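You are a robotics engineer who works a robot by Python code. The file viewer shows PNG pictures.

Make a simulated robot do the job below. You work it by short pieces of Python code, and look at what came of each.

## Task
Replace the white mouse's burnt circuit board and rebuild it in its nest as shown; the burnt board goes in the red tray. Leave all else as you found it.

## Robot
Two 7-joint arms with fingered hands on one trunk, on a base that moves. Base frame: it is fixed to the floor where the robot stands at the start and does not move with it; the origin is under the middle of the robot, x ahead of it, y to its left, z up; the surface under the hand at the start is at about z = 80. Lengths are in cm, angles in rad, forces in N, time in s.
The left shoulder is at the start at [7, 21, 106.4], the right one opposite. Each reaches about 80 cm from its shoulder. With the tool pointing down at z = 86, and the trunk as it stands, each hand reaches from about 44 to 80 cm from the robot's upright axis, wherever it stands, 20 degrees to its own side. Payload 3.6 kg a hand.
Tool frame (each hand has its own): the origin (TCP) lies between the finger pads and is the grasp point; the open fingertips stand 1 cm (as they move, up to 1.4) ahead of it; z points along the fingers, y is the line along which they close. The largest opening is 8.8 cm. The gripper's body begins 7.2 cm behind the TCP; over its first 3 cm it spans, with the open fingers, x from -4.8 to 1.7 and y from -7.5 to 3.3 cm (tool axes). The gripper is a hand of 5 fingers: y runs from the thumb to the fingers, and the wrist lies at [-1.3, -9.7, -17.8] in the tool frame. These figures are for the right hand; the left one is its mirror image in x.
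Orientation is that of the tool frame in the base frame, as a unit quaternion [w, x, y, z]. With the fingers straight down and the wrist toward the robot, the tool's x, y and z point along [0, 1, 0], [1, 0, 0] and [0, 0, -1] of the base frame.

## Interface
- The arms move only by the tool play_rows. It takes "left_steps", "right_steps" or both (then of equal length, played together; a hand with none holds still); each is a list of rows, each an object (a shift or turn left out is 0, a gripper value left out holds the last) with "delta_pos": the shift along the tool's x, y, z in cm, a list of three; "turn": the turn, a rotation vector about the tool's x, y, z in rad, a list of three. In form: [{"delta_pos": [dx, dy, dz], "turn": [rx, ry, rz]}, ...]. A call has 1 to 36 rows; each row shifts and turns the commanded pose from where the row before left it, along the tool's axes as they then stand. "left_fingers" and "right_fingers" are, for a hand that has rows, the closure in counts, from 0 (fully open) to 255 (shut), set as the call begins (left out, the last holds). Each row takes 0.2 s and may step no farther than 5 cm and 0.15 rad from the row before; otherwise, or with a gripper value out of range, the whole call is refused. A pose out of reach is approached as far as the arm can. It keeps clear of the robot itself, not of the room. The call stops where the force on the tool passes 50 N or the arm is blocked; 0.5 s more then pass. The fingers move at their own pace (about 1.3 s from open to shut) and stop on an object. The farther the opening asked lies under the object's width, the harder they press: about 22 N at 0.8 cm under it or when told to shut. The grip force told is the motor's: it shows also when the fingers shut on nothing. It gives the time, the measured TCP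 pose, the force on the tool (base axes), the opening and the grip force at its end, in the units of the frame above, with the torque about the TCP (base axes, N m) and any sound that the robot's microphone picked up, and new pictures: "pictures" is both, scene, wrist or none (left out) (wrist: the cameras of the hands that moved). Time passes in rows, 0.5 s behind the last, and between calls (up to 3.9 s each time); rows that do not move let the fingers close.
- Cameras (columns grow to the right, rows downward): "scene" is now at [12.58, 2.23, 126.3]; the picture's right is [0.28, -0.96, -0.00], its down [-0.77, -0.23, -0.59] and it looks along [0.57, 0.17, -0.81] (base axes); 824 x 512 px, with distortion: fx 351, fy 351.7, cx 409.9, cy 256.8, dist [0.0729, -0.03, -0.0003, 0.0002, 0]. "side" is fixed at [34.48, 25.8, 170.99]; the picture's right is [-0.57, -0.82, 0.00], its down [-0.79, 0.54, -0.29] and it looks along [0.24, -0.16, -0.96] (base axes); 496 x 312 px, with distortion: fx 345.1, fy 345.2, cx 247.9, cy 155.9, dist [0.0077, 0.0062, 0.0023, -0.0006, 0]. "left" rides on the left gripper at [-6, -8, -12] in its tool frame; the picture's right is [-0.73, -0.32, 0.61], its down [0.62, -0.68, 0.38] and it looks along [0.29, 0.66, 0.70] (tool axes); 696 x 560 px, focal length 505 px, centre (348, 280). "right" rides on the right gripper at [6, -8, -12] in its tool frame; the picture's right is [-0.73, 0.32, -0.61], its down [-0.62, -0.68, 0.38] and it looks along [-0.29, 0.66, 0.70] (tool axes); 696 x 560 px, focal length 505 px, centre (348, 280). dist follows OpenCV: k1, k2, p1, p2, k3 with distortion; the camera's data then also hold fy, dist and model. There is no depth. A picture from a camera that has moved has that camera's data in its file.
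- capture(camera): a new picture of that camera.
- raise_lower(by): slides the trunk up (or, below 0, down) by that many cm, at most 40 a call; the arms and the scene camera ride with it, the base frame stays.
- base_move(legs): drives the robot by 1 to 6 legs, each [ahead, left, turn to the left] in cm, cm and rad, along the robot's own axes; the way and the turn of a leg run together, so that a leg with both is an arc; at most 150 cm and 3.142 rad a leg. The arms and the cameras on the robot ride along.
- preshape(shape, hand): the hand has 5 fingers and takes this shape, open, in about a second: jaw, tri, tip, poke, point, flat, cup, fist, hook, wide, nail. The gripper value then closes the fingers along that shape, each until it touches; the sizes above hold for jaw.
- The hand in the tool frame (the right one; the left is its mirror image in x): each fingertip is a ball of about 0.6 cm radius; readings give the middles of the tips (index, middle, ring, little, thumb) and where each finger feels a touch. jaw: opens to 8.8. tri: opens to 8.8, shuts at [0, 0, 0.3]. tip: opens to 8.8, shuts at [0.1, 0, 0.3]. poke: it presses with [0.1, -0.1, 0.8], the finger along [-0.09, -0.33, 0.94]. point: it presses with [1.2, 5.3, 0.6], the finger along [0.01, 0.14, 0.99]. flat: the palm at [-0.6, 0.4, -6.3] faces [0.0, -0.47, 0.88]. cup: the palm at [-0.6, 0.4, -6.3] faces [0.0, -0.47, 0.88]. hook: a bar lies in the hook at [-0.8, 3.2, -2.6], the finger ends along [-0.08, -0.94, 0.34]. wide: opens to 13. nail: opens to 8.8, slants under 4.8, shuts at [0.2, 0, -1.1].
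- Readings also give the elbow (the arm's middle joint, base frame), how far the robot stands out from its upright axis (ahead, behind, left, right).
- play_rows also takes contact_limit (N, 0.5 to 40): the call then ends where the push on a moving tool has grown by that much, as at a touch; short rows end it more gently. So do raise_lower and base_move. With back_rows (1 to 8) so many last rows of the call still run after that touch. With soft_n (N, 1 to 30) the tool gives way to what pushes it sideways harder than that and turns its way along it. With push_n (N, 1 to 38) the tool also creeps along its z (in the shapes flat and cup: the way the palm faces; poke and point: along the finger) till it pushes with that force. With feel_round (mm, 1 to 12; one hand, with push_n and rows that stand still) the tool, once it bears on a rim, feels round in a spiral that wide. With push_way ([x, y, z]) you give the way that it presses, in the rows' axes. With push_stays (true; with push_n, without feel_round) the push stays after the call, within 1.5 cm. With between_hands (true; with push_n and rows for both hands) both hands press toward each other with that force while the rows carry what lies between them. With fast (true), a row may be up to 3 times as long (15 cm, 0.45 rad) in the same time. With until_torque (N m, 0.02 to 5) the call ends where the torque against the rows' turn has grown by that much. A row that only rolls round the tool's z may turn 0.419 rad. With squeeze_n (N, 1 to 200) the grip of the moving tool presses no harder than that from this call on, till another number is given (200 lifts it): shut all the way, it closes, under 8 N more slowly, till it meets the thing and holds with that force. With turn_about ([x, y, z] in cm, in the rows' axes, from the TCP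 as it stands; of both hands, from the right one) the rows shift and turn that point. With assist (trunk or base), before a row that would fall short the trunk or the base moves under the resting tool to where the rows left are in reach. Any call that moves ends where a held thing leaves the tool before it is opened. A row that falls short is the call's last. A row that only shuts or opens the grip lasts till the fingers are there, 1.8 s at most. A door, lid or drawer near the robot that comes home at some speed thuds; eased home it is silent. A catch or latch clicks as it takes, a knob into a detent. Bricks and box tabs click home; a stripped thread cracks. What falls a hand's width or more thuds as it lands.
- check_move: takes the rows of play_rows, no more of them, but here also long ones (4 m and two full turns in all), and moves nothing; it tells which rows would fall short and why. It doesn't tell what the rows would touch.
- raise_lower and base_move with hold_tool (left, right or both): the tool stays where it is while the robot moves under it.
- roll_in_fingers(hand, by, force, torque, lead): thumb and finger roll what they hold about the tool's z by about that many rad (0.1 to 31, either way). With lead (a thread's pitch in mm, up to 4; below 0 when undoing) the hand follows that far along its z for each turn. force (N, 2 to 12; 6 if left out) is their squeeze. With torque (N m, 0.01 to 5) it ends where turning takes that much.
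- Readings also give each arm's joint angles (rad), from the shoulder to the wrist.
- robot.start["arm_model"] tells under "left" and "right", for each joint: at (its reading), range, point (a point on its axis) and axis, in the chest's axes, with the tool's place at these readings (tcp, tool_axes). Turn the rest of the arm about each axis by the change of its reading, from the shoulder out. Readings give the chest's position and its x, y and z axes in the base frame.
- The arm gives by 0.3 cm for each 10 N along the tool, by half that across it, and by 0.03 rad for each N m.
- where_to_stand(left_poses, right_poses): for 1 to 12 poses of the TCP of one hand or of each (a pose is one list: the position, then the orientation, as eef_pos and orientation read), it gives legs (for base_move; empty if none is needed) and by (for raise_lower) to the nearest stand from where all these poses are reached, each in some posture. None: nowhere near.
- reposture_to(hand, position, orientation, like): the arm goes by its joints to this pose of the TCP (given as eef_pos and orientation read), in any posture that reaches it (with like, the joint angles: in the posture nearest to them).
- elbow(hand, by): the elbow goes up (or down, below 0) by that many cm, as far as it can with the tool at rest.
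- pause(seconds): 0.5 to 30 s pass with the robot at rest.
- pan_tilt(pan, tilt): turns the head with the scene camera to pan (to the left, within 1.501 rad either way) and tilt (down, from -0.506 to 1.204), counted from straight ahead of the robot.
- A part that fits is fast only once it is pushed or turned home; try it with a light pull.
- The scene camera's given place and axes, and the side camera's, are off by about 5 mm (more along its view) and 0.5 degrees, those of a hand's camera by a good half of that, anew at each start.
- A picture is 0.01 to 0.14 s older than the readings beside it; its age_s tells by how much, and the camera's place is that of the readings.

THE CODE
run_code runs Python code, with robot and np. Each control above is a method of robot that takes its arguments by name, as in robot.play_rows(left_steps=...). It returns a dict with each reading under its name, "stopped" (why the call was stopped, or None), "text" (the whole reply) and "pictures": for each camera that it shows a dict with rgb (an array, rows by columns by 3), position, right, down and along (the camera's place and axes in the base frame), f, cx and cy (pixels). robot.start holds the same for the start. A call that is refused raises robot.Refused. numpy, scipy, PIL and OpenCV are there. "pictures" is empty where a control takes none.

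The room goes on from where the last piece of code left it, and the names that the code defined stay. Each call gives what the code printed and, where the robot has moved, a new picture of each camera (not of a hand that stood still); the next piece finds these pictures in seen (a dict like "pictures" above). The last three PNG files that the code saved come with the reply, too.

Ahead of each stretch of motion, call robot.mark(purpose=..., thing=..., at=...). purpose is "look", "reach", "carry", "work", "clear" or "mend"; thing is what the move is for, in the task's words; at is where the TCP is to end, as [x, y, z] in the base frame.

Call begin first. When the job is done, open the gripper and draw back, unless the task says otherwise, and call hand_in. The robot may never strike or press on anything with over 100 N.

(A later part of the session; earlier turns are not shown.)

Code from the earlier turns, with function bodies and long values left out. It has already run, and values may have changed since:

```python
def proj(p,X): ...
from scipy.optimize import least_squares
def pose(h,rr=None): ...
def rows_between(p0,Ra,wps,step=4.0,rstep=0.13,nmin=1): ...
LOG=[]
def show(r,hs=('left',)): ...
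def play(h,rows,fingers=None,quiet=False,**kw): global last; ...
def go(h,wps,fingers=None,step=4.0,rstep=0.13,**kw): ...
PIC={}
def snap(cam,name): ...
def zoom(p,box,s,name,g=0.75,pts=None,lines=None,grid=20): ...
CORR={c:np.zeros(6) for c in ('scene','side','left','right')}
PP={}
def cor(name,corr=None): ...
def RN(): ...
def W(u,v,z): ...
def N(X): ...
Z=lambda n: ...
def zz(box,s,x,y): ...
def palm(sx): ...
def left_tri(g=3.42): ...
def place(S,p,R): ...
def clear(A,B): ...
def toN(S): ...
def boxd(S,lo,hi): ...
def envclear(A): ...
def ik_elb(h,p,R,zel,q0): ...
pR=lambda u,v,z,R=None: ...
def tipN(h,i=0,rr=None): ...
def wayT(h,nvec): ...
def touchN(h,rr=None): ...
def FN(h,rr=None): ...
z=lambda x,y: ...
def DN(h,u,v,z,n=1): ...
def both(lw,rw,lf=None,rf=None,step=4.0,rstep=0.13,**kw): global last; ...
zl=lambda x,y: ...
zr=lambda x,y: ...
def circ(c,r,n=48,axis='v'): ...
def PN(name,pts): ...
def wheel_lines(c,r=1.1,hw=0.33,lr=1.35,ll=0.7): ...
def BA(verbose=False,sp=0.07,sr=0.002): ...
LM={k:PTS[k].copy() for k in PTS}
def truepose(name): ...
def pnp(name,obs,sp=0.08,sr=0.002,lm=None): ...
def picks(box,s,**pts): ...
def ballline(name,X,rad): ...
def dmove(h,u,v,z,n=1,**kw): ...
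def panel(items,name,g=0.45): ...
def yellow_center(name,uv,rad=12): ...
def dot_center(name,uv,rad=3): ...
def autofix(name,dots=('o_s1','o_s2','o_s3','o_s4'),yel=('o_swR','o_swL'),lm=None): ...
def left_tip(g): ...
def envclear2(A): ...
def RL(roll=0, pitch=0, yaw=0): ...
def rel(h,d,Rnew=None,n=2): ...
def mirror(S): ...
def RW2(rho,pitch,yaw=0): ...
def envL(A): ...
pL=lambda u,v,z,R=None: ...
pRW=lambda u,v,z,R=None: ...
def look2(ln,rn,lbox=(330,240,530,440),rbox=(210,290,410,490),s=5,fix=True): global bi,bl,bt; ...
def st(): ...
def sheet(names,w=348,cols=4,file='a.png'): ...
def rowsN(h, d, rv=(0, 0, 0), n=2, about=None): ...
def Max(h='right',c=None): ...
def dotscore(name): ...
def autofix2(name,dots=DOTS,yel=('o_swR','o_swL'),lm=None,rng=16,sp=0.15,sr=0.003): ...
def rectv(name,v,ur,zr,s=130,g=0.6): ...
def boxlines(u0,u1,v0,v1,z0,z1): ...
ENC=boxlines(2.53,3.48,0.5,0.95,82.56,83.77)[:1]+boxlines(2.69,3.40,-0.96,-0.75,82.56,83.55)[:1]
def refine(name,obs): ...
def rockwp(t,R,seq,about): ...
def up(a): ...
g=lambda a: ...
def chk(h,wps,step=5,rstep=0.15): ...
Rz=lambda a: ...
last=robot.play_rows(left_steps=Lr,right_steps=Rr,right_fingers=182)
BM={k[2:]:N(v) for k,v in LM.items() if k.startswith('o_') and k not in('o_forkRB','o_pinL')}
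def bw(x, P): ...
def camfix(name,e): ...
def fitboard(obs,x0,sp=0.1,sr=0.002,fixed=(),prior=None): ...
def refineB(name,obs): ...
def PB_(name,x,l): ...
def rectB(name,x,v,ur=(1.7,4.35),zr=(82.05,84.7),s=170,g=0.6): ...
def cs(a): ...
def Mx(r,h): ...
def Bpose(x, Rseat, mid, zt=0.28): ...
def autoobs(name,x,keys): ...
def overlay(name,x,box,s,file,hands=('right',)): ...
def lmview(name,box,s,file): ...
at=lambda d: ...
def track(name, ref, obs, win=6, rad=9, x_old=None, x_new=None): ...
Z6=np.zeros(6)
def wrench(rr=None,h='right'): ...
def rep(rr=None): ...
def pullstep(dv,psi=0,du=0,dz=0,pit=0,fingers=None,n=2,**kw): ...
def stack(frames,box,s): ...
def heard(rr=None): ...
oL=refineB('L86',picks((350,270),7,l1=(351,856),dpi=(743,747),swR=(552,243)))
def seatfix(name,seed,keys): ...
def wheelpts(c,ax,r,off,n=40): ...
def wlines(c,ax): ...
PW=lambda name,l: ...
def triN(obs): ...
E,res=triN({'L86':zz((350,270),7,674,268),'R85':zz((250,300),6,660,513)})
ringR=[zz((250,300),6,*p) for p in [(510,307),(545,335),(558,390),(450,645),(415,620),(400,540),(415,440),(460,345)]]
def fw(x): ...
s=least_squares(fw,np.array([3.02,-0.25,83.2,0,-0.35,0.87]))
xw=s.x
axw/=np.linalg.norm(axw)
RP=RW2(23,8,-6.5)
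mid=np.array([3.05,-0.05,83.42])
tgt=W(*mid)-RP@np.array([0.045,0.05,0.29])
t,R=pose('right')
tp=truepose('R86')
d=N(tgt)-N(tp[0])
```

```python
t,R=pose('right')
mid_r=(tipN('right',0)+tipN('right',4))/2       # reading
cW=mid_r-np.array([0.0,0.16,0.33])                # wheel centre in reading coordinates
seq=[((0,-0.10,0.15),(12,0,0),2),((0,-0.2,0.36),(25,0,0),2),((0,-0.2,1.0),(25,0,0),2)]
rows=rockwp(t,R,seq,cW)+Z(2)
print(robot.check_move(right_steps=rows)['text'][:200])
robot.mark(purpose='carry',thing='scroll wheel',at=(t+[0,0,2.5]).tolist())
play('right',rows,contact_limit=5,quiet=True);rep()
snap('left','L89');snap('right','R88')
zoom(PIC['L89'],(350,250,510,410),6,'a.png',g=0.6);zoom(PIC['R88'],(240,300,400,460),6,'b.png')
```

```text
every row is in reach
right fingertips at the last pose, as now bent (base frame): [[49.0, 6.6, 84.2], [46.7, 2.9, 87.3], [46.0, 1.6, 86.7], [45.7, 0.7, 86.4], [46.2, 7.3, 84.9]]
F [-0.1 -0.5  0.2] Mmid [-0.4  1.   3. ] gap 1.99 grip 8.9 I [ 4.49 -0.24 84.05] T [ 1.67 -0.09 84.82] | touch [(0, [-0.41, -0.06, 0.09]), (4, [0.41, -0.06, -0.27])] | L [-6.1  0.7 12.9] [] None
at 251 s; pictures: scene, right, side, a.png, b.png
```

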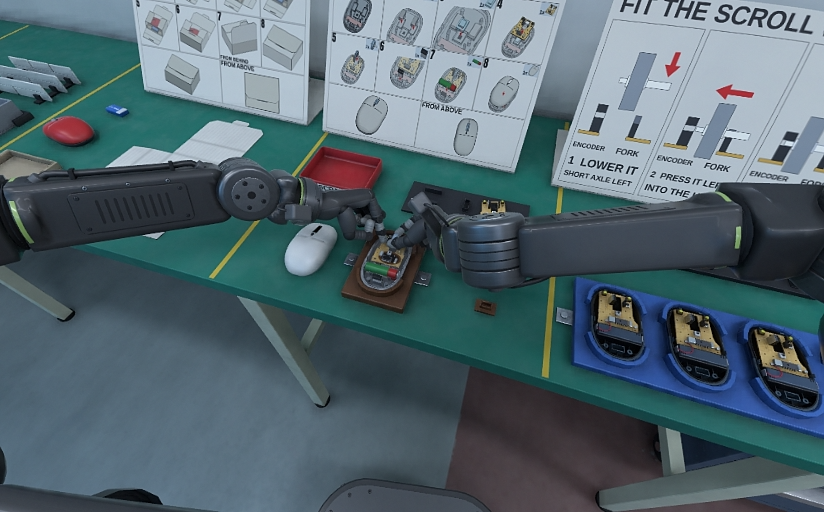

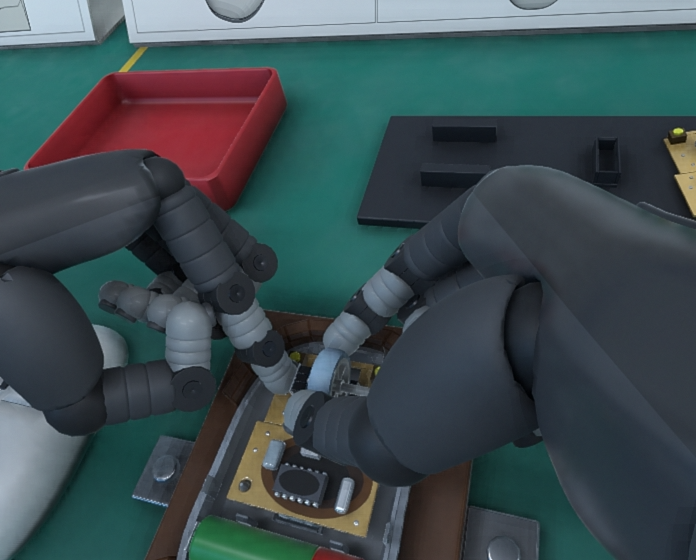

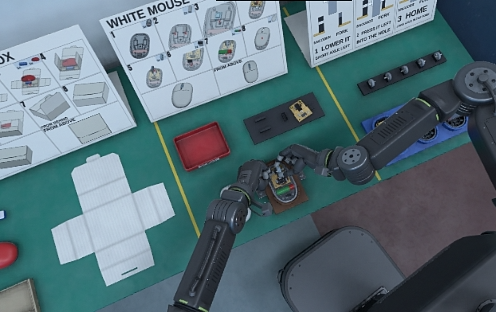

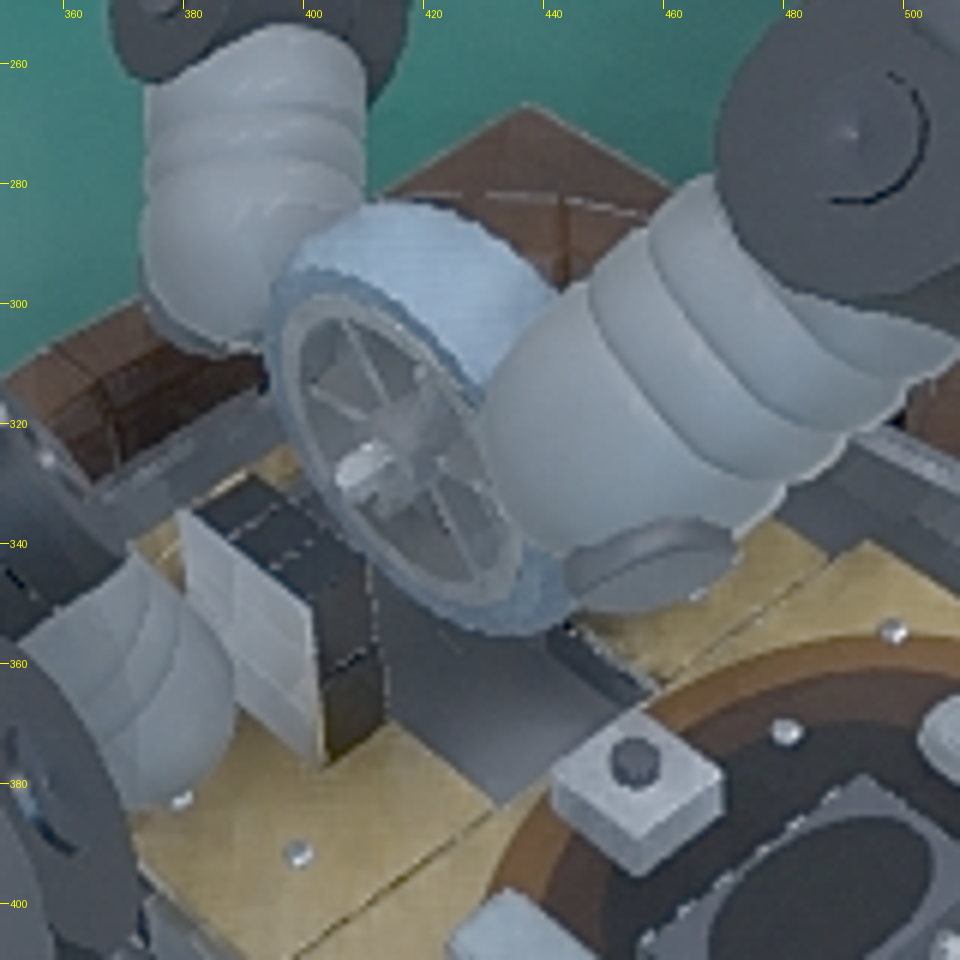

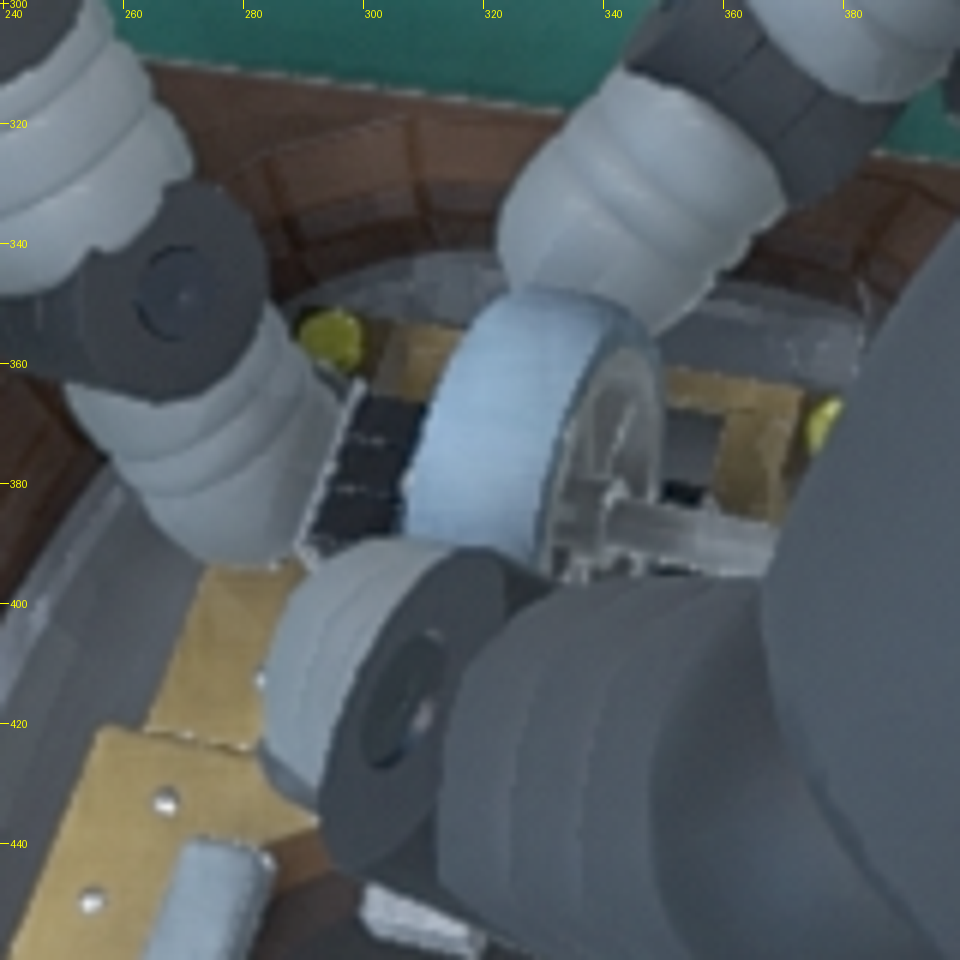

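```python
print(seatfix('L89',refineB('L89',picks((350,250),6,l1=(299,853),s2=(787,731),s4=(893,630))),['l2','l3','s3']))
print(seatfix('R88',refineB('R88',picks((240,300),6,l2=(166,802),l3=(92,901),swL=(332,339))),['s3']))
zoom(PIC['L89'],(385,275,455,365),12,'a.png',g=0.7,grid=10)
zoom(PIC['R88'],(295,335,385,410),12,'b.png',g=0.7,grid=10)
```

```text
{'o_l2': [-0.2, -0.0], 'o_l3': [-0.4, -0.2], 'o_s3': [0.0, -0.4], 'o_l1': [0.7, 0.5], 'o_s2': [0.4, 0.5], 'o_s4': [-0.2, -0.1]}
{'o_s3': [-0.1, 0.2], 'o_l2': [0.2, -0.7], 'o_l3': [0.5, 0.1], 'o_swL': [-2.8, 0.1]}
at 251 s; pictures: a.png, b.png
```

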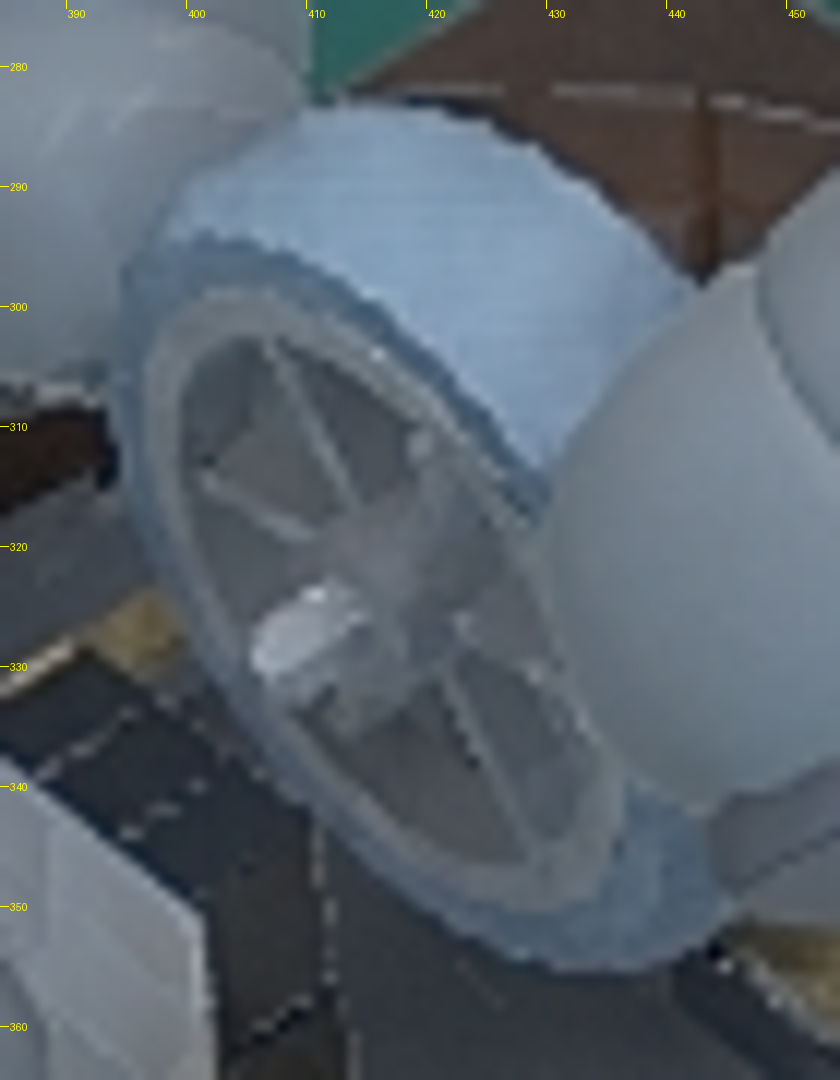

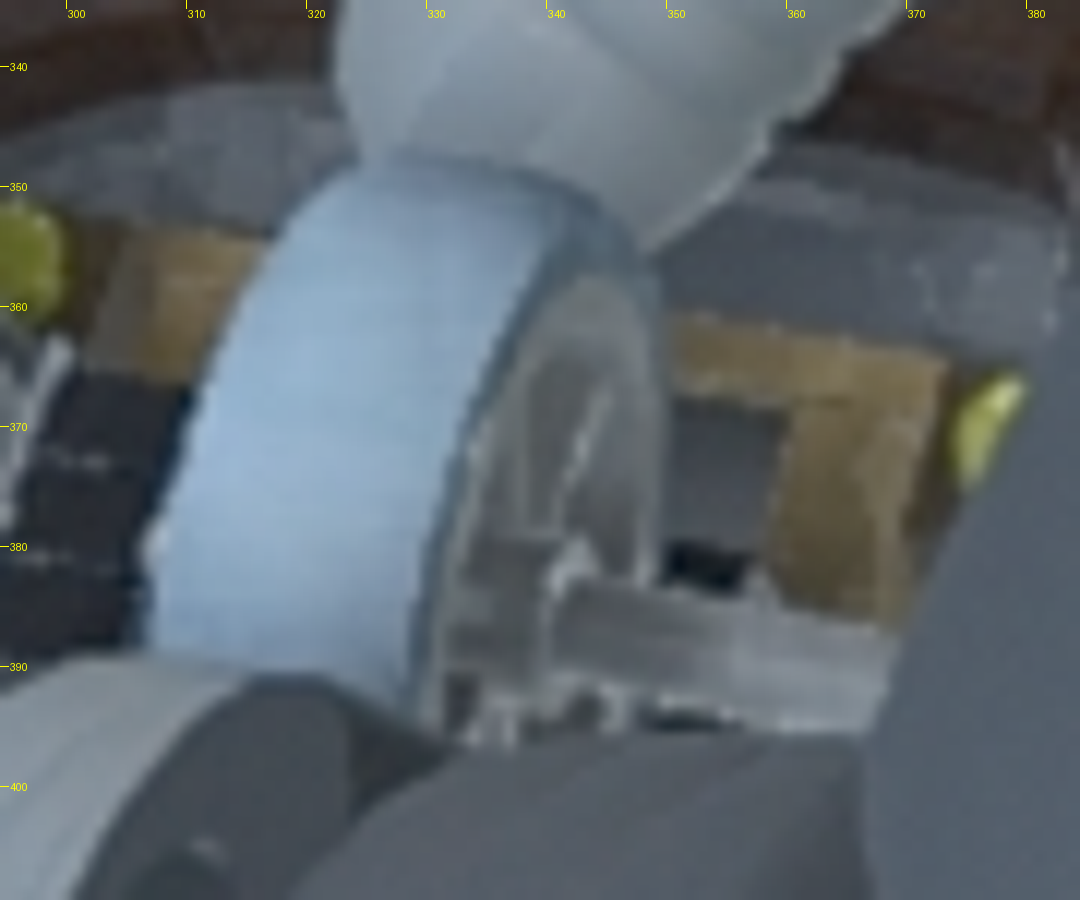

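```python
print(seatfix('R88',refineB('R88',picks((240,300),6,l2=(166,802),l3=(92,901))),['s3']))
def ringres(name,pts,c,ax,r,off):
    ring=PW(name,wheelpts(c,ax,r,off,720));return [np.min(np.linalg.norm(ring-p,axis=1)) for p in pts]
def lineres(name,pts,A,B):
    a,b=PW(name,[A,B]);n=np.array([b[1]-a[1],a[0]-b[0]]);n/=np.linalg.norm(n);return [float((p-a)@n) for p in pts]
rL=[zz((385,275),12,*p) for p in[(230,288),(170,310),(146,400),(160,490),(215,620),(330,780),(440,878),(530,912),(600,880),(622,790),(300,303),(400,365),(500,475)]]
rR=[zz((295,335),12,*p) for p in[(595,274),(540,310),(490,410),(452,530),(430,660),(630,305),(656,400)]]
aR=[zz((295,335),12,*p) for p in[(560,632),(700,652),(860,680)]]
tipL89=zz((385,275),12,283,672)
def fw2(x):
    ax=np.array([x[3],1,x[4]]);ax/=np.linalg.norm(ax);c=x[:3];r=[]
    r+=list(np.array(ringres('L89',rL,c,ax,x[5],x[6]))/0.4)+list(np.array(ringres('R88',rR,c,ax,x[5],-x[6]))/0.4)
    r+=list(np.array(lineres('R88',aR,c,c-1.3*ax))/0.4)+list((PW('L89',[c+x[7]*ax])[0]-tipL89)/0.7)
    r+=[(x[6]-0.31)/0.02]
    return np.array(r)
s=least_squares(fw2,np.array([3.02,-0.35,84.1,0,0,0.88,0.31,0.75]));xw=s.x
print(xw.round(3),'tilt',np.degrees(np.arctan(xw[4])).round(1),'yaw',np.degrees(np.arctan(xw[3])).round(1),s.fun.round(1))
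axw=np.array([xw[3],1,xw[4]]);axw/=np.linalg.norm(axw)
tp=truepose('R88');WinH=(tp[1].T@(W(*xw[:3])-tp[0]),tp[1].T@RN()@axw);print('wheel in hand',WinH,'true TCP',N(tp[0]).round(2),'reading',N(pose('right')[0]).round(2))
def wlines(c,ax,sl=0.75):
    ax=np.array(ax)/np.linalg.norm(ax);c=np.array(c)
    return [wheelpts(c,ax,0.88,0.31),wheelpts(c,ax,0.88,-0.31),np.array([c+sl*ax,c-1.36*ax]),wheelpts(c,ax,0.14,-1.36),wheelpts(c,ax,0.13,sl),wheelpts(c,ax,1.1,0)]
zoom(PIC['L89'],(385,275,455,365),12,'a.png',g=0.7,grid=10,lines=[PW('L89',l) for l in wlines(xw[:3],axw,xw[7])]+[PW('L89',l) for l in ENC])
zoom(PIC['R88'],(285,335,385,410),11,'b.png',g=0.7,grid=10,lines=[PW('R88',l) for l in wlines(xw[:3],axw,xw[7])]+[PW('R88',l) for l in ENC])
```

```text
{'o_s3': [-0.1, -0.0], 'o_l2': [-0.1, -0.3], 'o_l3': [0.2, 0.4]}
[ 2.89 -0.33 84.    0.03  0.01  0.88  0.36  0.7 ] tilt 0.3 yaw 1.7 [ 0.1  1.6  0.9  0.4  0.4  1.1  0.2  0.3  0.3  0.6  0.4  0.2  0.3  0.1  0.7  0.2  0.3  1.2  0.7  0.6 -2.2 -0.5  0.5 -0.6 -0.9  2.7]
wheel in hand (array([-0.26, -0.04,  0.58]), array([ 0.67, -0.02,  0.74])) true TCP [ 3.03 -0.59 84.56] reading [ 3.04 -0.38 84.55]
at 251 s; pictures: a.png, b.png
```

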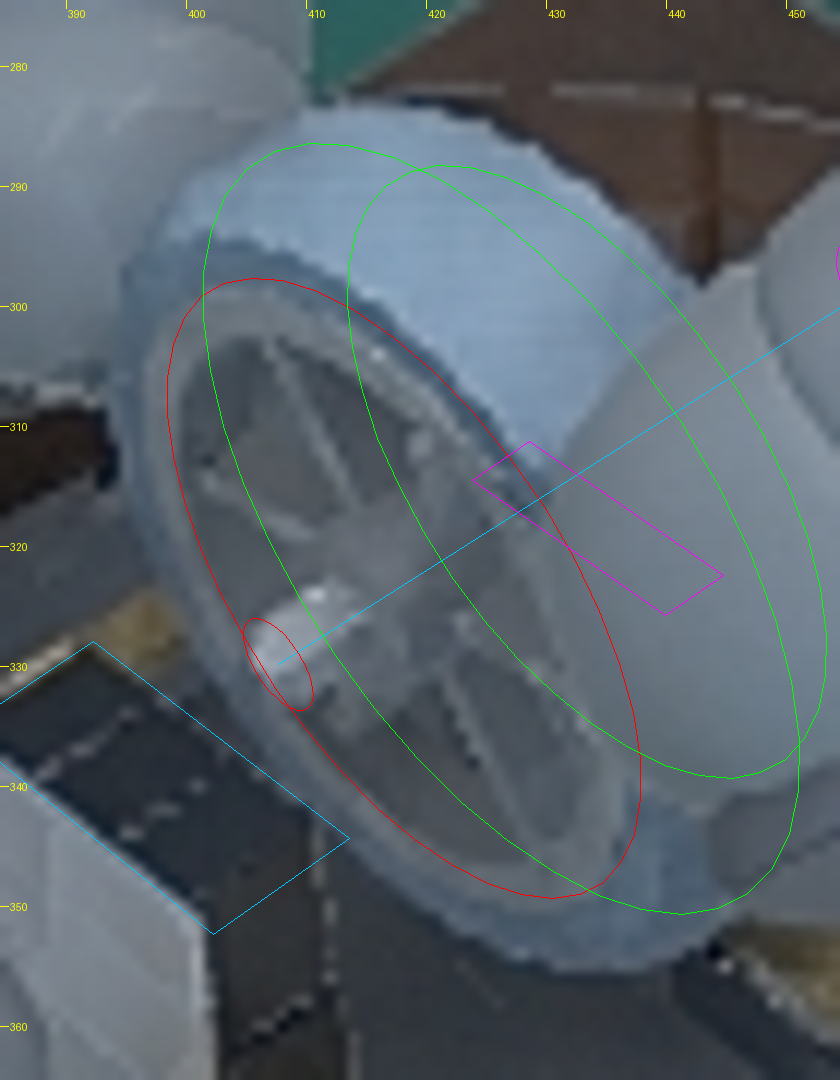

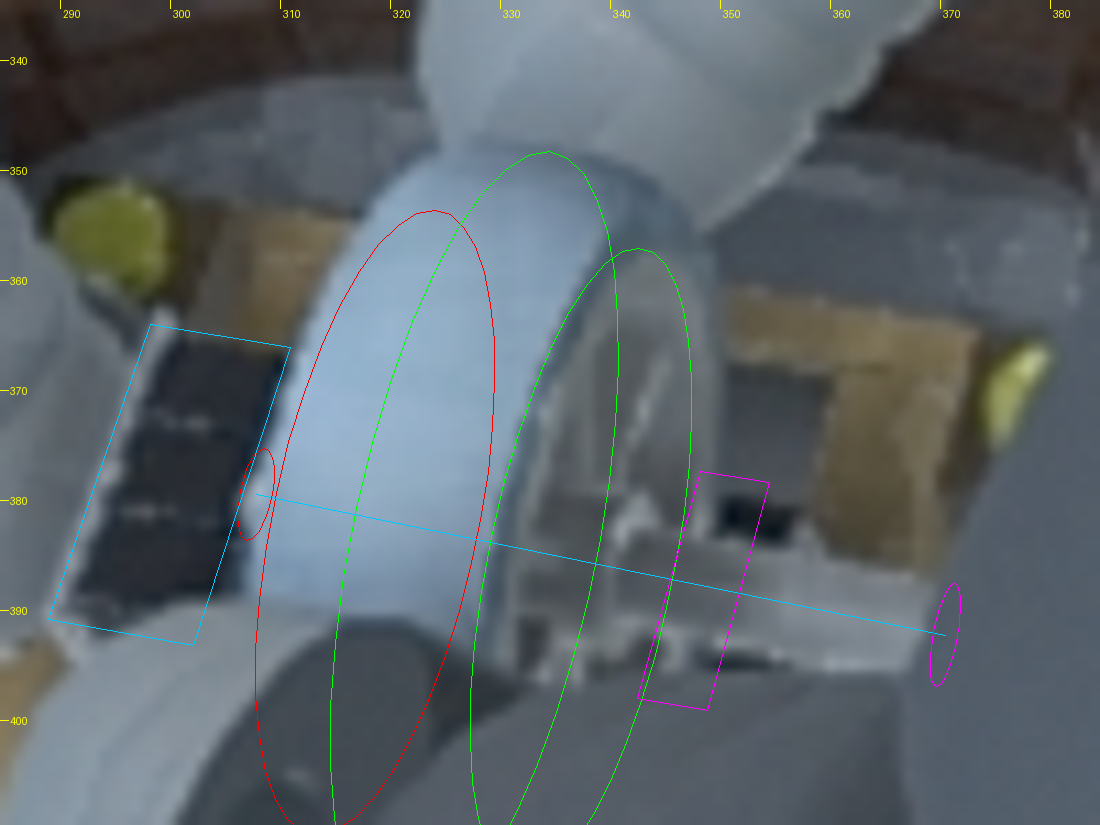

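```python
tR,RWH=pose('right');tL,RLc=pose('left')
RE=RL(24,2,0)
RWAIT=W(2.5,-12.5,86.5)
robot.mark(purpose='carry',thing='scroll wheel (hold it aside)',at=RWAIT.tolist())
rw=[(tR+[0,0,1.6],RWH,2),(W(2.9,-4,86.8),RWH,2),(RWAIT,RWH,4)]
lw=[(tL+RN()@np.array([0,0.3,1.2]),RLc,2),(W(3.1,2.2,86.5),RL(31,-6,-17),2),(W(3.05,0.9,87.6),RE,4)]
print(chk('right',rw));print(chk('left',lw))
both(lw,rw)
last=robot.preshape(shape='tip',hand='left');LOG.append(last);show(last,('left',))
snap('left','L90');snap('right','R89')
```

```text
(8, 'every row is in reach\nright fingertips at the last pose, as now bent (base frame): [[46.1, -5.1, 86.1], [43.9, -9.2, 89.4], [43.3, -10.4, 88.7], [42.9, -11.3, 88.3], [43.3, -4.5, 86.8]]')
(8, 'every row is in reach\nleft fingertips at the last pose, as now bent (base frame): [[47.8, 7.8, 86.9], [48.1, 10.3, 90.3], [48.1, 11.9, 90.5], [48.3, 13.0, 90.5], [47.9, 9.0, 90.3]]')
left pos [48.07, 8.17, 86.83] yaw -13.8 z [-0.118, -0.415, -0.902] F [-0.9, -0.2, 0.2] T [-0.02, -0.01, -0.01] gap 0.0 grip 0.2 poke
   tips [[-0.17, 0.09, 0.36], [0.66, -0.26, -3.82], [2.13, -0.52, -4.71], [3.07, -0.68, -5.24], [-0.51, -0.33, -3.36]] q [1.625, 0.956, -1.759, 2.136, 1.114, -0.766, 1.288]
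right pos [45.09, -3.49, 86.47] yaw -13.6 z [0.062, 0.749, -0.659] F [-1.0, 0.1, -0.4] T [-0.02, 0.0, -0.01] gap 0.57 grip 0.1 tip
   tips [[0.03, 0.93, 0.22], [-0.81, -0.27, -4.02], [-2.12, -0.61, -4.63], [-2.96, -0.62, -5.15], [-0.02, -0.79, 0.22]] q [1.616, 0.894, -1.901, 2.346, -2.623, 0.862, -0.653]
   t 253.4 stopped stopped in row 8 (right hand): the held thing left the tool; the commanded pose is now the measured one | left joints allow a turn about the tool's z of: [0.349, -2.269] | right joints allow a turn about the tool's z of: [6.283, -2.967] | stopped in row 8 (right hand): the held thing left the tool; the commanded pose is now the measured one
left pos [47.96, 8.18, 86.77] yaw -13.8 z [-0.116, -0.414, -0.903] F [-0.8, 0.2, 0.7] T [0.04, 0.03, 0.02] gap 8.09 grip 0.1 tip
   tips [[-0.02, 4.77, 0.28], [0.66, -0.26, -3.82], [2.13, -0.52, -4.71], [3.07, -0.68, -5.24], [0.0, -4.67, 0.15]] q [1.625, 0.958, -1.759, 2.136, 1.112, -0.764, 1.288]
   t 254.7 stopped None |
at 255 s; pictures: scene, right, left, side
```

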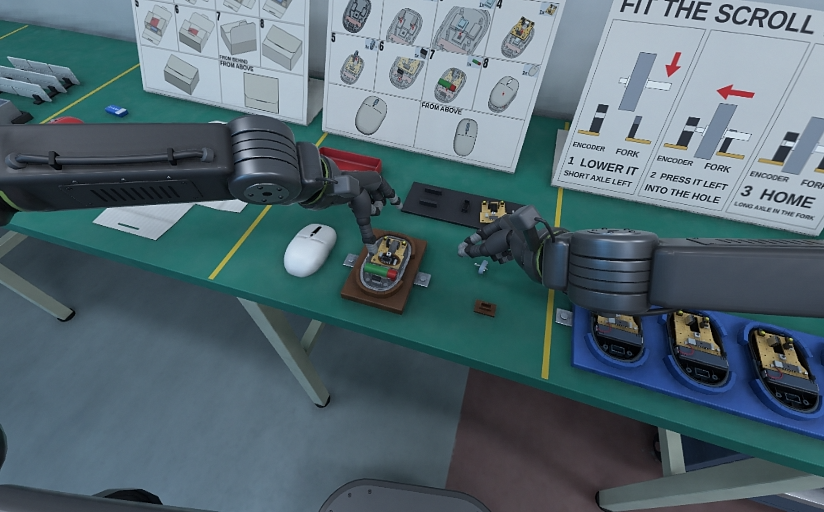

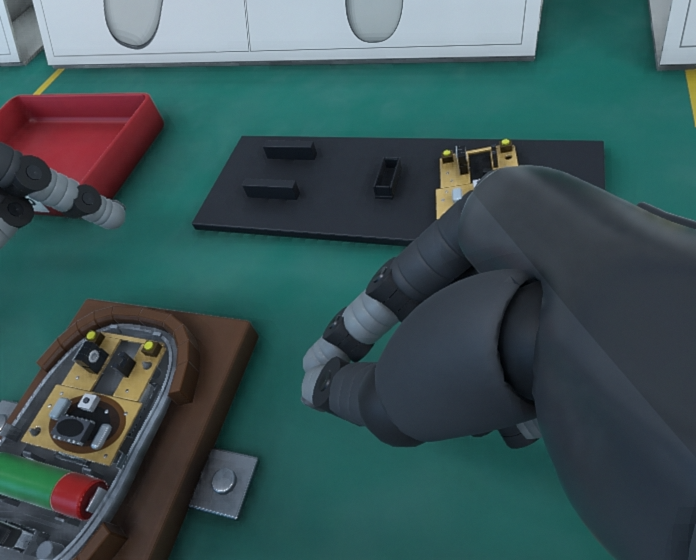

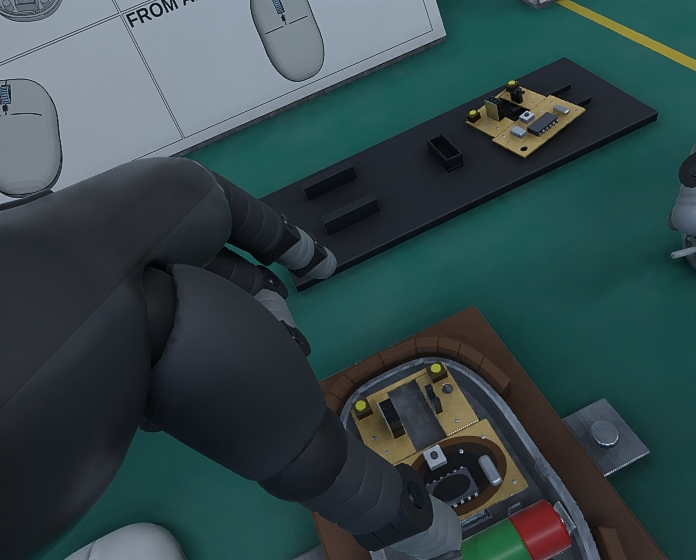

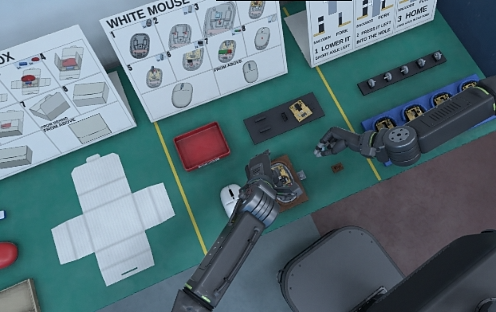

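```python
snap('scene','S18');snap('side','D5');snap('left','L91');snap('right','R90')
zoom(PIC['S18'],(440,225,530,325),10,'a.png');zoom(PIC['L91'],(616,200,696,300),9,'b.png');zoom(PIC['D5'],(300,120,370,185),12,'c.png')
print(LOG[-2]['text'])
```

```text
t: 253.4
left_eef_pos: [48.07, 8.17, 86.83]
left_orientation: [0.13, 0.766, 0.603, -0.179]
left_contact_force: [-0.9, -0.2, 0.2]
left_wrist_torque: [-0.02, -0.01, -0.01]
left_finger_gap: 0.0
left_gripper_force: 0.2
left_shape: poke
left_fingertips: [[-0.17, 0.09, 0.36], [0.66, -0.26, -3.82], [2.13, -0.52, -4.71], [3.07, -0.68, -5.24], [-0.51, -0.33, -3.36]]
left_joint angles: [1.625, 0.956, -1.759, 2.136, 1.114, -0.766, 1.288]
left_elbow: [27.18, 44.89, 106.78]
right_eef_pos: [45.09, -3.49, 86.47]
right_orientation: [-0.313, 0.737, 0.535, 0.269]
right_contact_force: [-1.0, 0.1, -0.4]
right_wrist_torque: [-0.02, 0.0, -0.01]
right_finger_gap: 0.57
right_gripper_force: 0.1
right_shape: tip
right_fingertips: [[0.03, 0.93, 0.22], [-0.81, -0.27, -4.02], [-2.12, -0.61, -4.63], [-2.96, -0.62, -5.15], [-0.02, -0.79, 0.22]]
right_joint angles: [1.616, 0.894, -1.901, 2.346, -2.623, 0.862, -0.653]
right_elbow: [28.41, -43.66, 106.15]
left joints allow a turn about the tool's z of: [0.349, -2.269]
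right joints allow a turn about the tool's z of: [6.283, -2.967]
trunk travel left (down, up): [-59.8, 34.2]
robot x, y, heading: [0.19, -0.09, -0.001]
stands out: [52.7, 26.7, 51.2, 50.0]
chest position: [0.24, 0.13, 106.18]
chest axes: [[1.0, -0.0001, -0.0033], [0.0001, 1.0, -0.0015], [0.0033, 0.0015, 1.0]]
head pan, tilt: [0.122, 0.92]
stopped in row 8 (right hand): the held thing left the tool; the commanded pose is now the measured one
at 255 s; pictures: a.png, b.png, c.png
```

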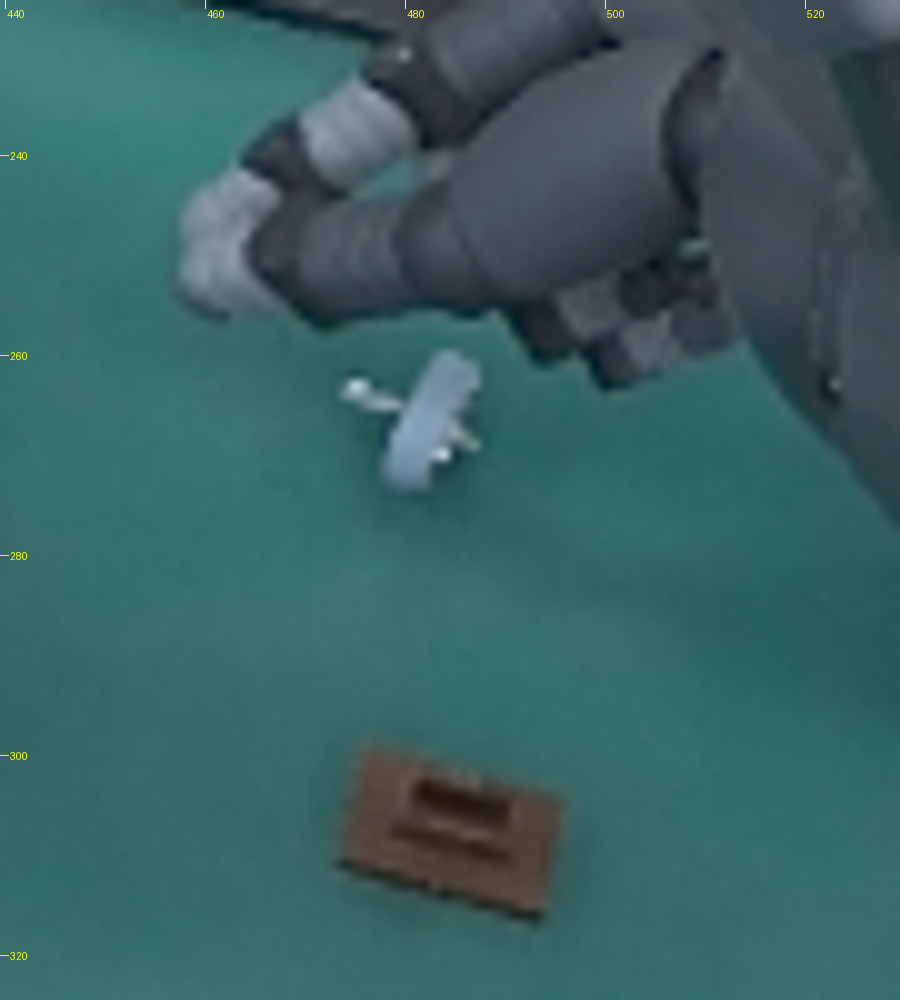

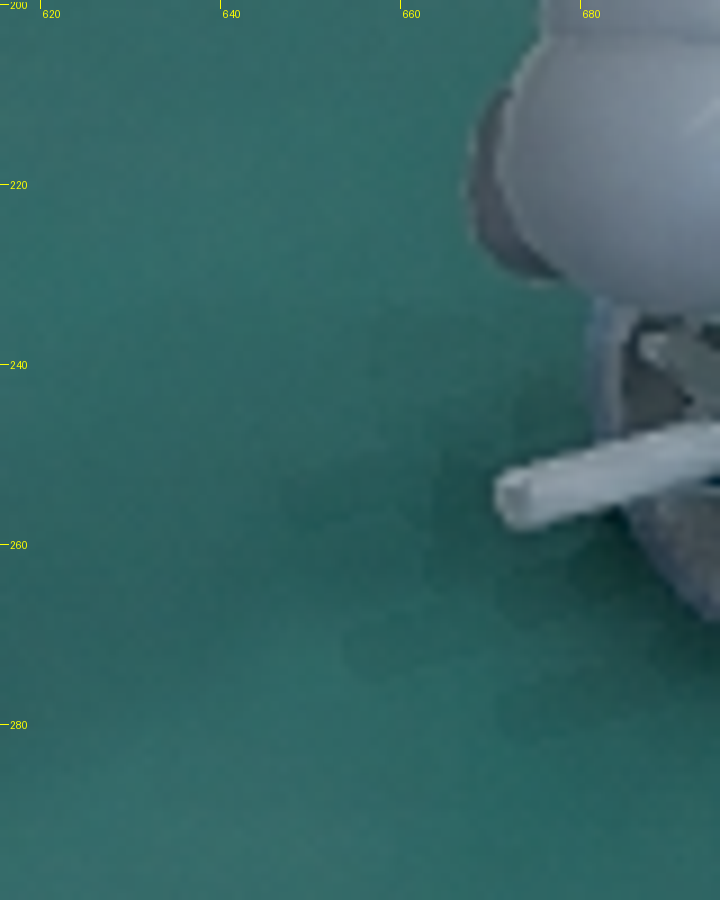

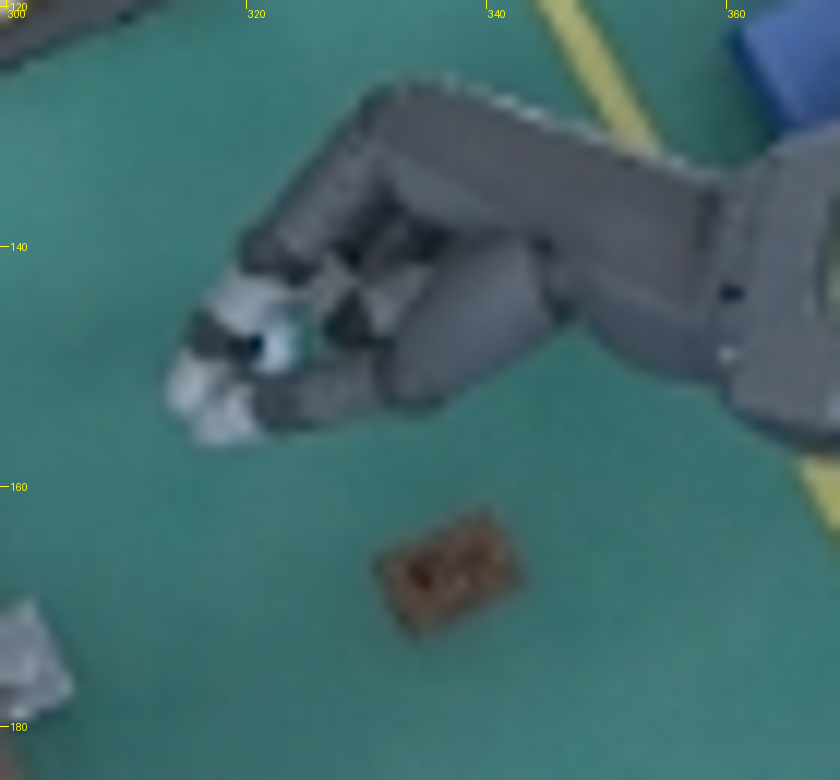

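```python
def onplane(name,uv,z):
    f=lambda x:PW(name,[(x[0],x[1],z)])[0]-np.array(uv);return np.r_[least_squares(f,[3,-10.]).x,z]
print('CORR',{k:v.round(3) for k,v in CORR.items()})
for k in['brFL','brFR','brNR','brNL']: print(k,proj(cor('S18'),[LM[k]])[0].round(1))
print([zz((440,225),10,*p).round(1) for p in[(368,742),(565,799),(543,912),(335,858)]])
print('wheel',onplane('S18',zz((440,225),10,432,420),81.28).round(2),'long end',onplane('S18',zz((440,225),10,352,389),81.28).round(2),'short',onplane('S18',zz((440,225),10,478,443),81.28).round(2))
print('long end by left cam',onplane('L91',zz((616,200),9,513,497),81.28).round(2))
def reachtest(h,wps):
    rows=rows_between(*pose(h),wps,400,1.0)
    r=robot.check_move(**{h+'_steps':rows});return r['text'].split('\n')[0][:230]
Pw=W(4,-15,81.6)
for roll in(0,28):
  for yaw in(-90,-60,-30,60,90,120,150,180):
    wps=[(Pw+[0,0,4],RW2(roll,8,0))]+[(Pw+[0,0,4],RW2(roll,8,yaw*f)) for f in(1/3,2/3,1)]+[(Pw,RW2(roll,8,yaw))]
    print(roll,yaw,reachtest('right',wps))
```

```text
CORR {'scene': array([ 0.21,  0.13,  0.53, -0.  , -0.01, -0.  ]), 'side': array([-0.04,  0.26, -0.41,  0.01, -0.  ,  0.  ]), 'left': array([ 0.02,  0.13,  0.12, -0.  ,  0.  , -0.  ]), 'right': array([ 0.03,  0.03,  0.18,  0.  , -0.  ,  0.  ])}
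brFL [475.9 299.5]
brFR [496.  304.4]
brNR [493.8 315.3]
brNL [473.2 310.2]
Traceback (most recent call last):
  File "code164", line 5, in <module>
    print([zz((440,225),10,*p).round(1) for p in[(368,742),(565,799),(543,912),(335,858)]])
           ^^^^^^^^^^^^^^^^^^^^^^^^^
AttributeError: 'tuple' object has no attribute 'round'. Did you mean: 'count'?
at 255 s; pictures: none, as the robot has not moved
```

```python
print([np.round(zz((440,225),10,*p),1) for p in[(368,742),(565,799),(543,912),(335,858)]])
print('wheel',onplane('S18',zz((440,225),10,432,420),81.28).round(2),'long end',onplane('S18',zz((440,225),10,352,389),81.28).round(2),'short',onplane('S18',zz((440,225),10,478,443),81.28).round(2))
print('long end by left cam',onplane('L91',zz((616,200),9,513,497),81.28).round(2))
def reachtest(h,wps):
    rows=rows_between(*pose(h),wps,400,1.0)
    r=robot.check_move(**{h+'_steps':rows});return r['text'].split('\n')[0][:230]
Pw=W(4,-15,81.6)
for roll in(0,28):
  for yaw in(-90,-60,-30,60,90,120,150,180):
    wps=[(Pw+[0,0,4],RW2(roll,8,0))]+[(Pw+[0,0,4],RW2(roll,8,yaw*f)) for f in(1/3,2/3,1)]+[(Pw,RW2(roll,8,yaw))]
    print(roll,yaw,reachtest('right',wps))
```

```text
[array([476.3, 298.7]), array([496. , 304.4]), array([493.8, 315.7]), array([473. , 310.3])]
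wheel [  4.53 -14.34  81.28] long end [  4.74 -13.05  81.28] short [  4.31 -15.1   81.28]
long end by left cam [  5.02 -12.96  81.28]
0 -90 every row is in reach
0 -60 every row is in reach
0 -30 every row is in reach
0 60 every row is in reach
0 90 right hand would fall short: row 4, 5 (row 4: joint 7 at its end (1 is at the shoulder); short by 0.1 cm and 0.279 rad; another posture of the arm reaches the last pose; with assist the robot looks for a place from which the rows 
0 120 right hand would fall short: row 3, 4, 5 (row 3: joint 7 at its end (1 is at the shoulder); short by 0.0 cm and 0.105 rad; another posture of the arm reaches the last pose; with assist the robot looks for a place from which the ro
0 150 right hand would fall short: row 3, 4, 5 (row 3: joint 7 at its end (1 is at the shoulder); short by 0.1 cm and 0.454 rad; another posture of the arm reaches the last pose; with assist the robot looks for a place from which the ro
0 180 right hand would fall short: row 4, 5, 6, 7, 8 (row 4: joint 7 at its end (1 is at the shoulder); short by 0.1 cm and 0.279 rad; another posture of the arm reaches the last pose; with assist the robot looks for a place from which 
28 -90 every row is in reach
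28 -60 every row is in reach
28 -30 every row is in reach
28 60 every row is in reach
28 90 right hand would fall short: row 4, 5 (row 4: joint 6, 7 at its end (1 is at the shoulder); short by 0.1 cm and 0.419 rad; another posture of the arm reaches the last pose; with assist the robot looks for a place from which the ro
28 120 right hand would fall short: row 3, 4, 5 (row 3: joint 7 at its end (1 is at the shoulder); short by 0.0 cm and 0.262 rad; another posture of the arm reaches the last pose; with assist the robot looks for a place from which the ro
28 150 right hand would fall short: row 3, 4, 5 (row 3: joint 6, 7 at its end (1 is at the shoulder); short by 0.2 cm and 0.593 rad; the last pose is in reach with the trunk moved by 5.0 cm; with assist the robot looks for a place from w
28 180 right hand would fall short: row 4, 5, 6, 7, 8 (row 4: joint 6, 7 at its end (1 is at the shoulder); short by 0.1 cm and 0.419 rad; no clear posture reaches the last pose from here; it does with the base 10.0 cm ahead and 0.0 to t
at 255 s; pictures: scene, side
```

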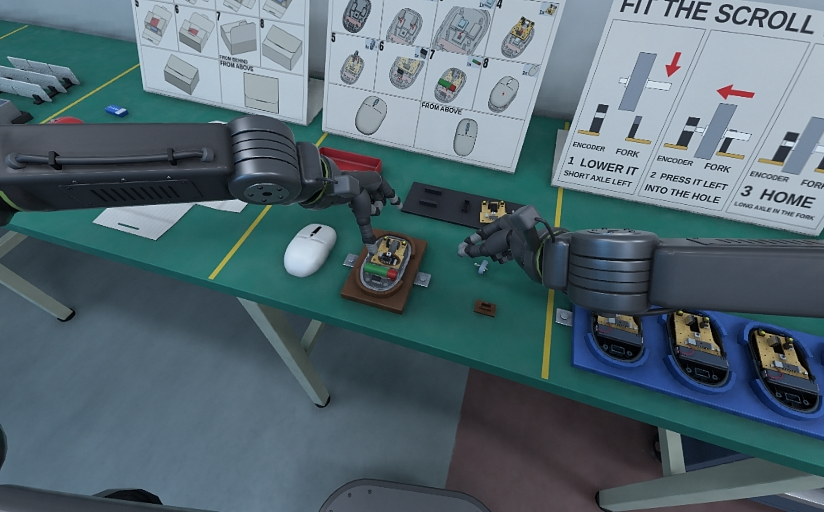

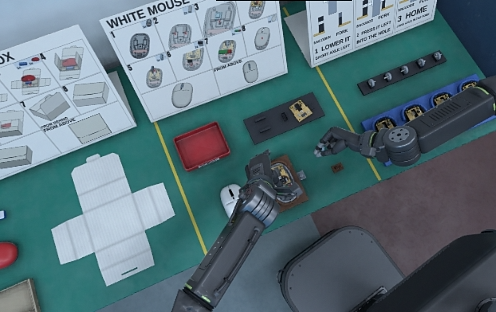

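```python
def reachtest(h,wps,n=330):
    rows=rows_between(*pose(h),wps,400,1.0)
    r=robot.check_move(**{h+'_steps':rows});return r['text'].split('\n')[0][:n]
Pw=W(4.5,-14.3,81.6)
for roll in(0,15,28):
  for yaw in(-120,-140,-160,-194):
    wps=[(Pw+[0,0,4],RW2(roll,5,0))]+[(Pw+[0,0,4],RW2(roll,5,yaw*f)) for f in(1/4,2/4,3/4,1)]+[(Pw,RW2(roll,5,yaw))]
    print(roll,yaw,reachtest('right',wps))
am=robot.start['arm_model']['right'];print([(j['at'],j['range']) for j in am['joints']] if 'joints' in am else am)
```

```text
0 -120 every row is in reach
0 -140 right hand would fall short: row 5 (row 5: joint 3, 6 at its end (1 is at the shoulder); short by 0.2 cm and 0.122 rad; another posture of the arm reaches the last pose; with assist the robot looks for a place from which the rows are in reach)
0 -160 right hand would fall short: row 5 (row 5: joint 3, 6 at its end (1 is at the shoulder); short by 0.2 cm and 0.489 rad; another posture of the arm reaches the last pose; with assist the robot looks for a place from which the rows are in reach)
0 -194 every row is in reach
15 -120 every row is in reach
15 -140 right hand would fall short: row 5 (row 5: joint 3, 6 at its end (1 is at the shoulder); short by 0.1 cm and 0.122 rad; another posture of the arm reaches the last pose; with assist the robot looks for a place from which the rows are in reach)
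15 -160 right hand would fall short: row 5, 6 (row 5: joint 3, 6 at its end (1 is at the shoulder); short by 0.1 cm and 0.489 rad; the last pose is in reach with the trunk moved by 5.0 cm; with assist the robot looks for a place from which the rows are in reach)
15 -194 right hand would fall short: row 4, 5 (row 4: joint 3, 6 at its end (1 is at the shoulder); short by 0.2 cm and 0.192 rad; another posture of the arm reaches the last pose; with assist the robot looks for a place from which the rows are in reach)
28 -120 every row is in reach
28 -140 right hand would fall short: row 5, 6 (row 5: joint 3, 6 at its end (1 is at the shoulder); short by 0.1 cm and 0.209 rad; no clear posture reaches the last pose from here; it does with the base 10.0 cm ahead and 0.0 to the left; it does with the tool turned by [0.105, -0.209, 0.122] rad about the base axes; with assist the robo
28 -160 right hand would fall short: row 5, 6 (row 5: joint 3, 6 at its end (1 is at the shoulder); short by 0.1 cm and 0.559 rad; no clear posture reaches the last pose from here; it does with the base 10.0 cm ahead and 0.0 to the left; it does with the tool turned by [0.017, -0.227, 0.122] rad about the base axes; with assist the robo
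28 -194 right hand would fall short: row 4, 5, 6 (row 4: joint 3, 6 at its end (1 is at the shoulder); short by 0.3 cm and 0.279 rad; no clear posture reaches the last pose from here; it does with the base 10.0 cm ahead and 0.0 to the left; it does with the tool turned by [-0.105, -0.209, 0.122] rad about the base axes; with assist the 
{'at': [1.94657, 0.72676, -1.62577, 1.88478, -1.83923, 1.41249, -1.95651], 'range': [[-1.15192, 2.96706], [-0.40143, 2.56563], [-2.56563, 2.56563], [0.03491, 2.51327], [-2.86234, 2.86234], [-1.41372, 1.41372], [-3.00197, 3.00197]], 'point': [[6.72, -14.3, 0.02], [6.72, -21.09, 0.02], [13.11, -27.21, 2.56], [29.88, -39.31, 9.04], [36.02, -31.96, 10.91], [43.76, -13.84, 12.89], [47.09, -13.84, 8.51]], 'axis': [[0.0, -1.0, -0.0006], [0.3695, 0.0006, -0.9292], [0.6944, -0.6647, 0.2757], [-0.335, 0.0405, 0.9414], [0.3913, 0.9148, 0.0999], [-0.7376, 0.3766, -0.5605], [0.6052, 0.0004, -0.7961]], 'slides': [False, False, False, False, False, False, False], 'tcp': [53.53, -12.57, -4.85], 'tool_axes': [[0.0001, 1.0, 0.0006], [1.0, -0.0001, 0.0042], [0.0042, 0.0006, -1.0]]}
at 255 s; pictures: scene, side
```

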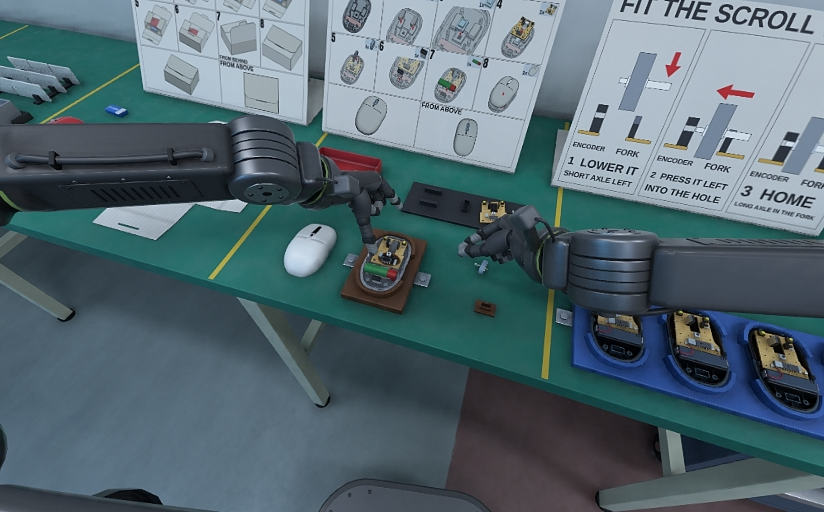

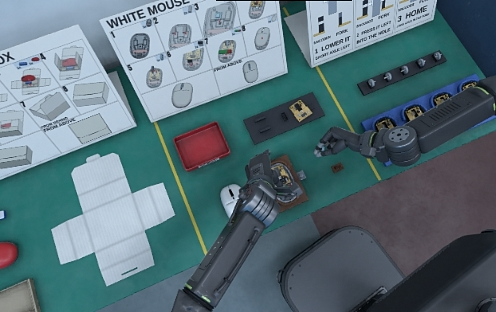

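```python
ENCM=np.array([3.01,0.73,83.5])
pE=W(*ENCM)-RE@np.array([0,0,0.25])
robot.mark(purpose='reach',thing='burnt circuit board',at=pE.tolist())
go('left',[(pE+[0,0,2.2],RE,4),(pE+[0,0,1.15],RE,2)],fingers=205,squeeze_n=8)
snap('left','L92');snap('right','R91')
overlay('L92',Z6,(300,300,520,520),4.5,'a.png',('left',));overlay('R91',Z6,(0,270,200,470),5,'b.png',('left',))
```

```text
left pos [47.58, 8.11, 84.88] yaw -11.6 z [-0.108, -0.395, -0.912] F [-0.8, 0.5, 0.6] T [-0.01, 0.01, 0.0] gap 1.65 grip 0.0 tip
   tips [[-0.02, 1.52, 0.37], [0.8, -0.33, -4.15], [2.13, -0.52, -4.71], [3.05, -0.77, -5.21], [-0.08, -1.5, 0.2]] q [1.581, 0.941, -1.765, 2.15, 1.011, -0.805, 1.382]
   t 257.4 stopped None | left joints allow a turn about the tool's z of: [0.349, -2.443]
at 257 s; pictures: scene, left, side, a.png, b.png
```

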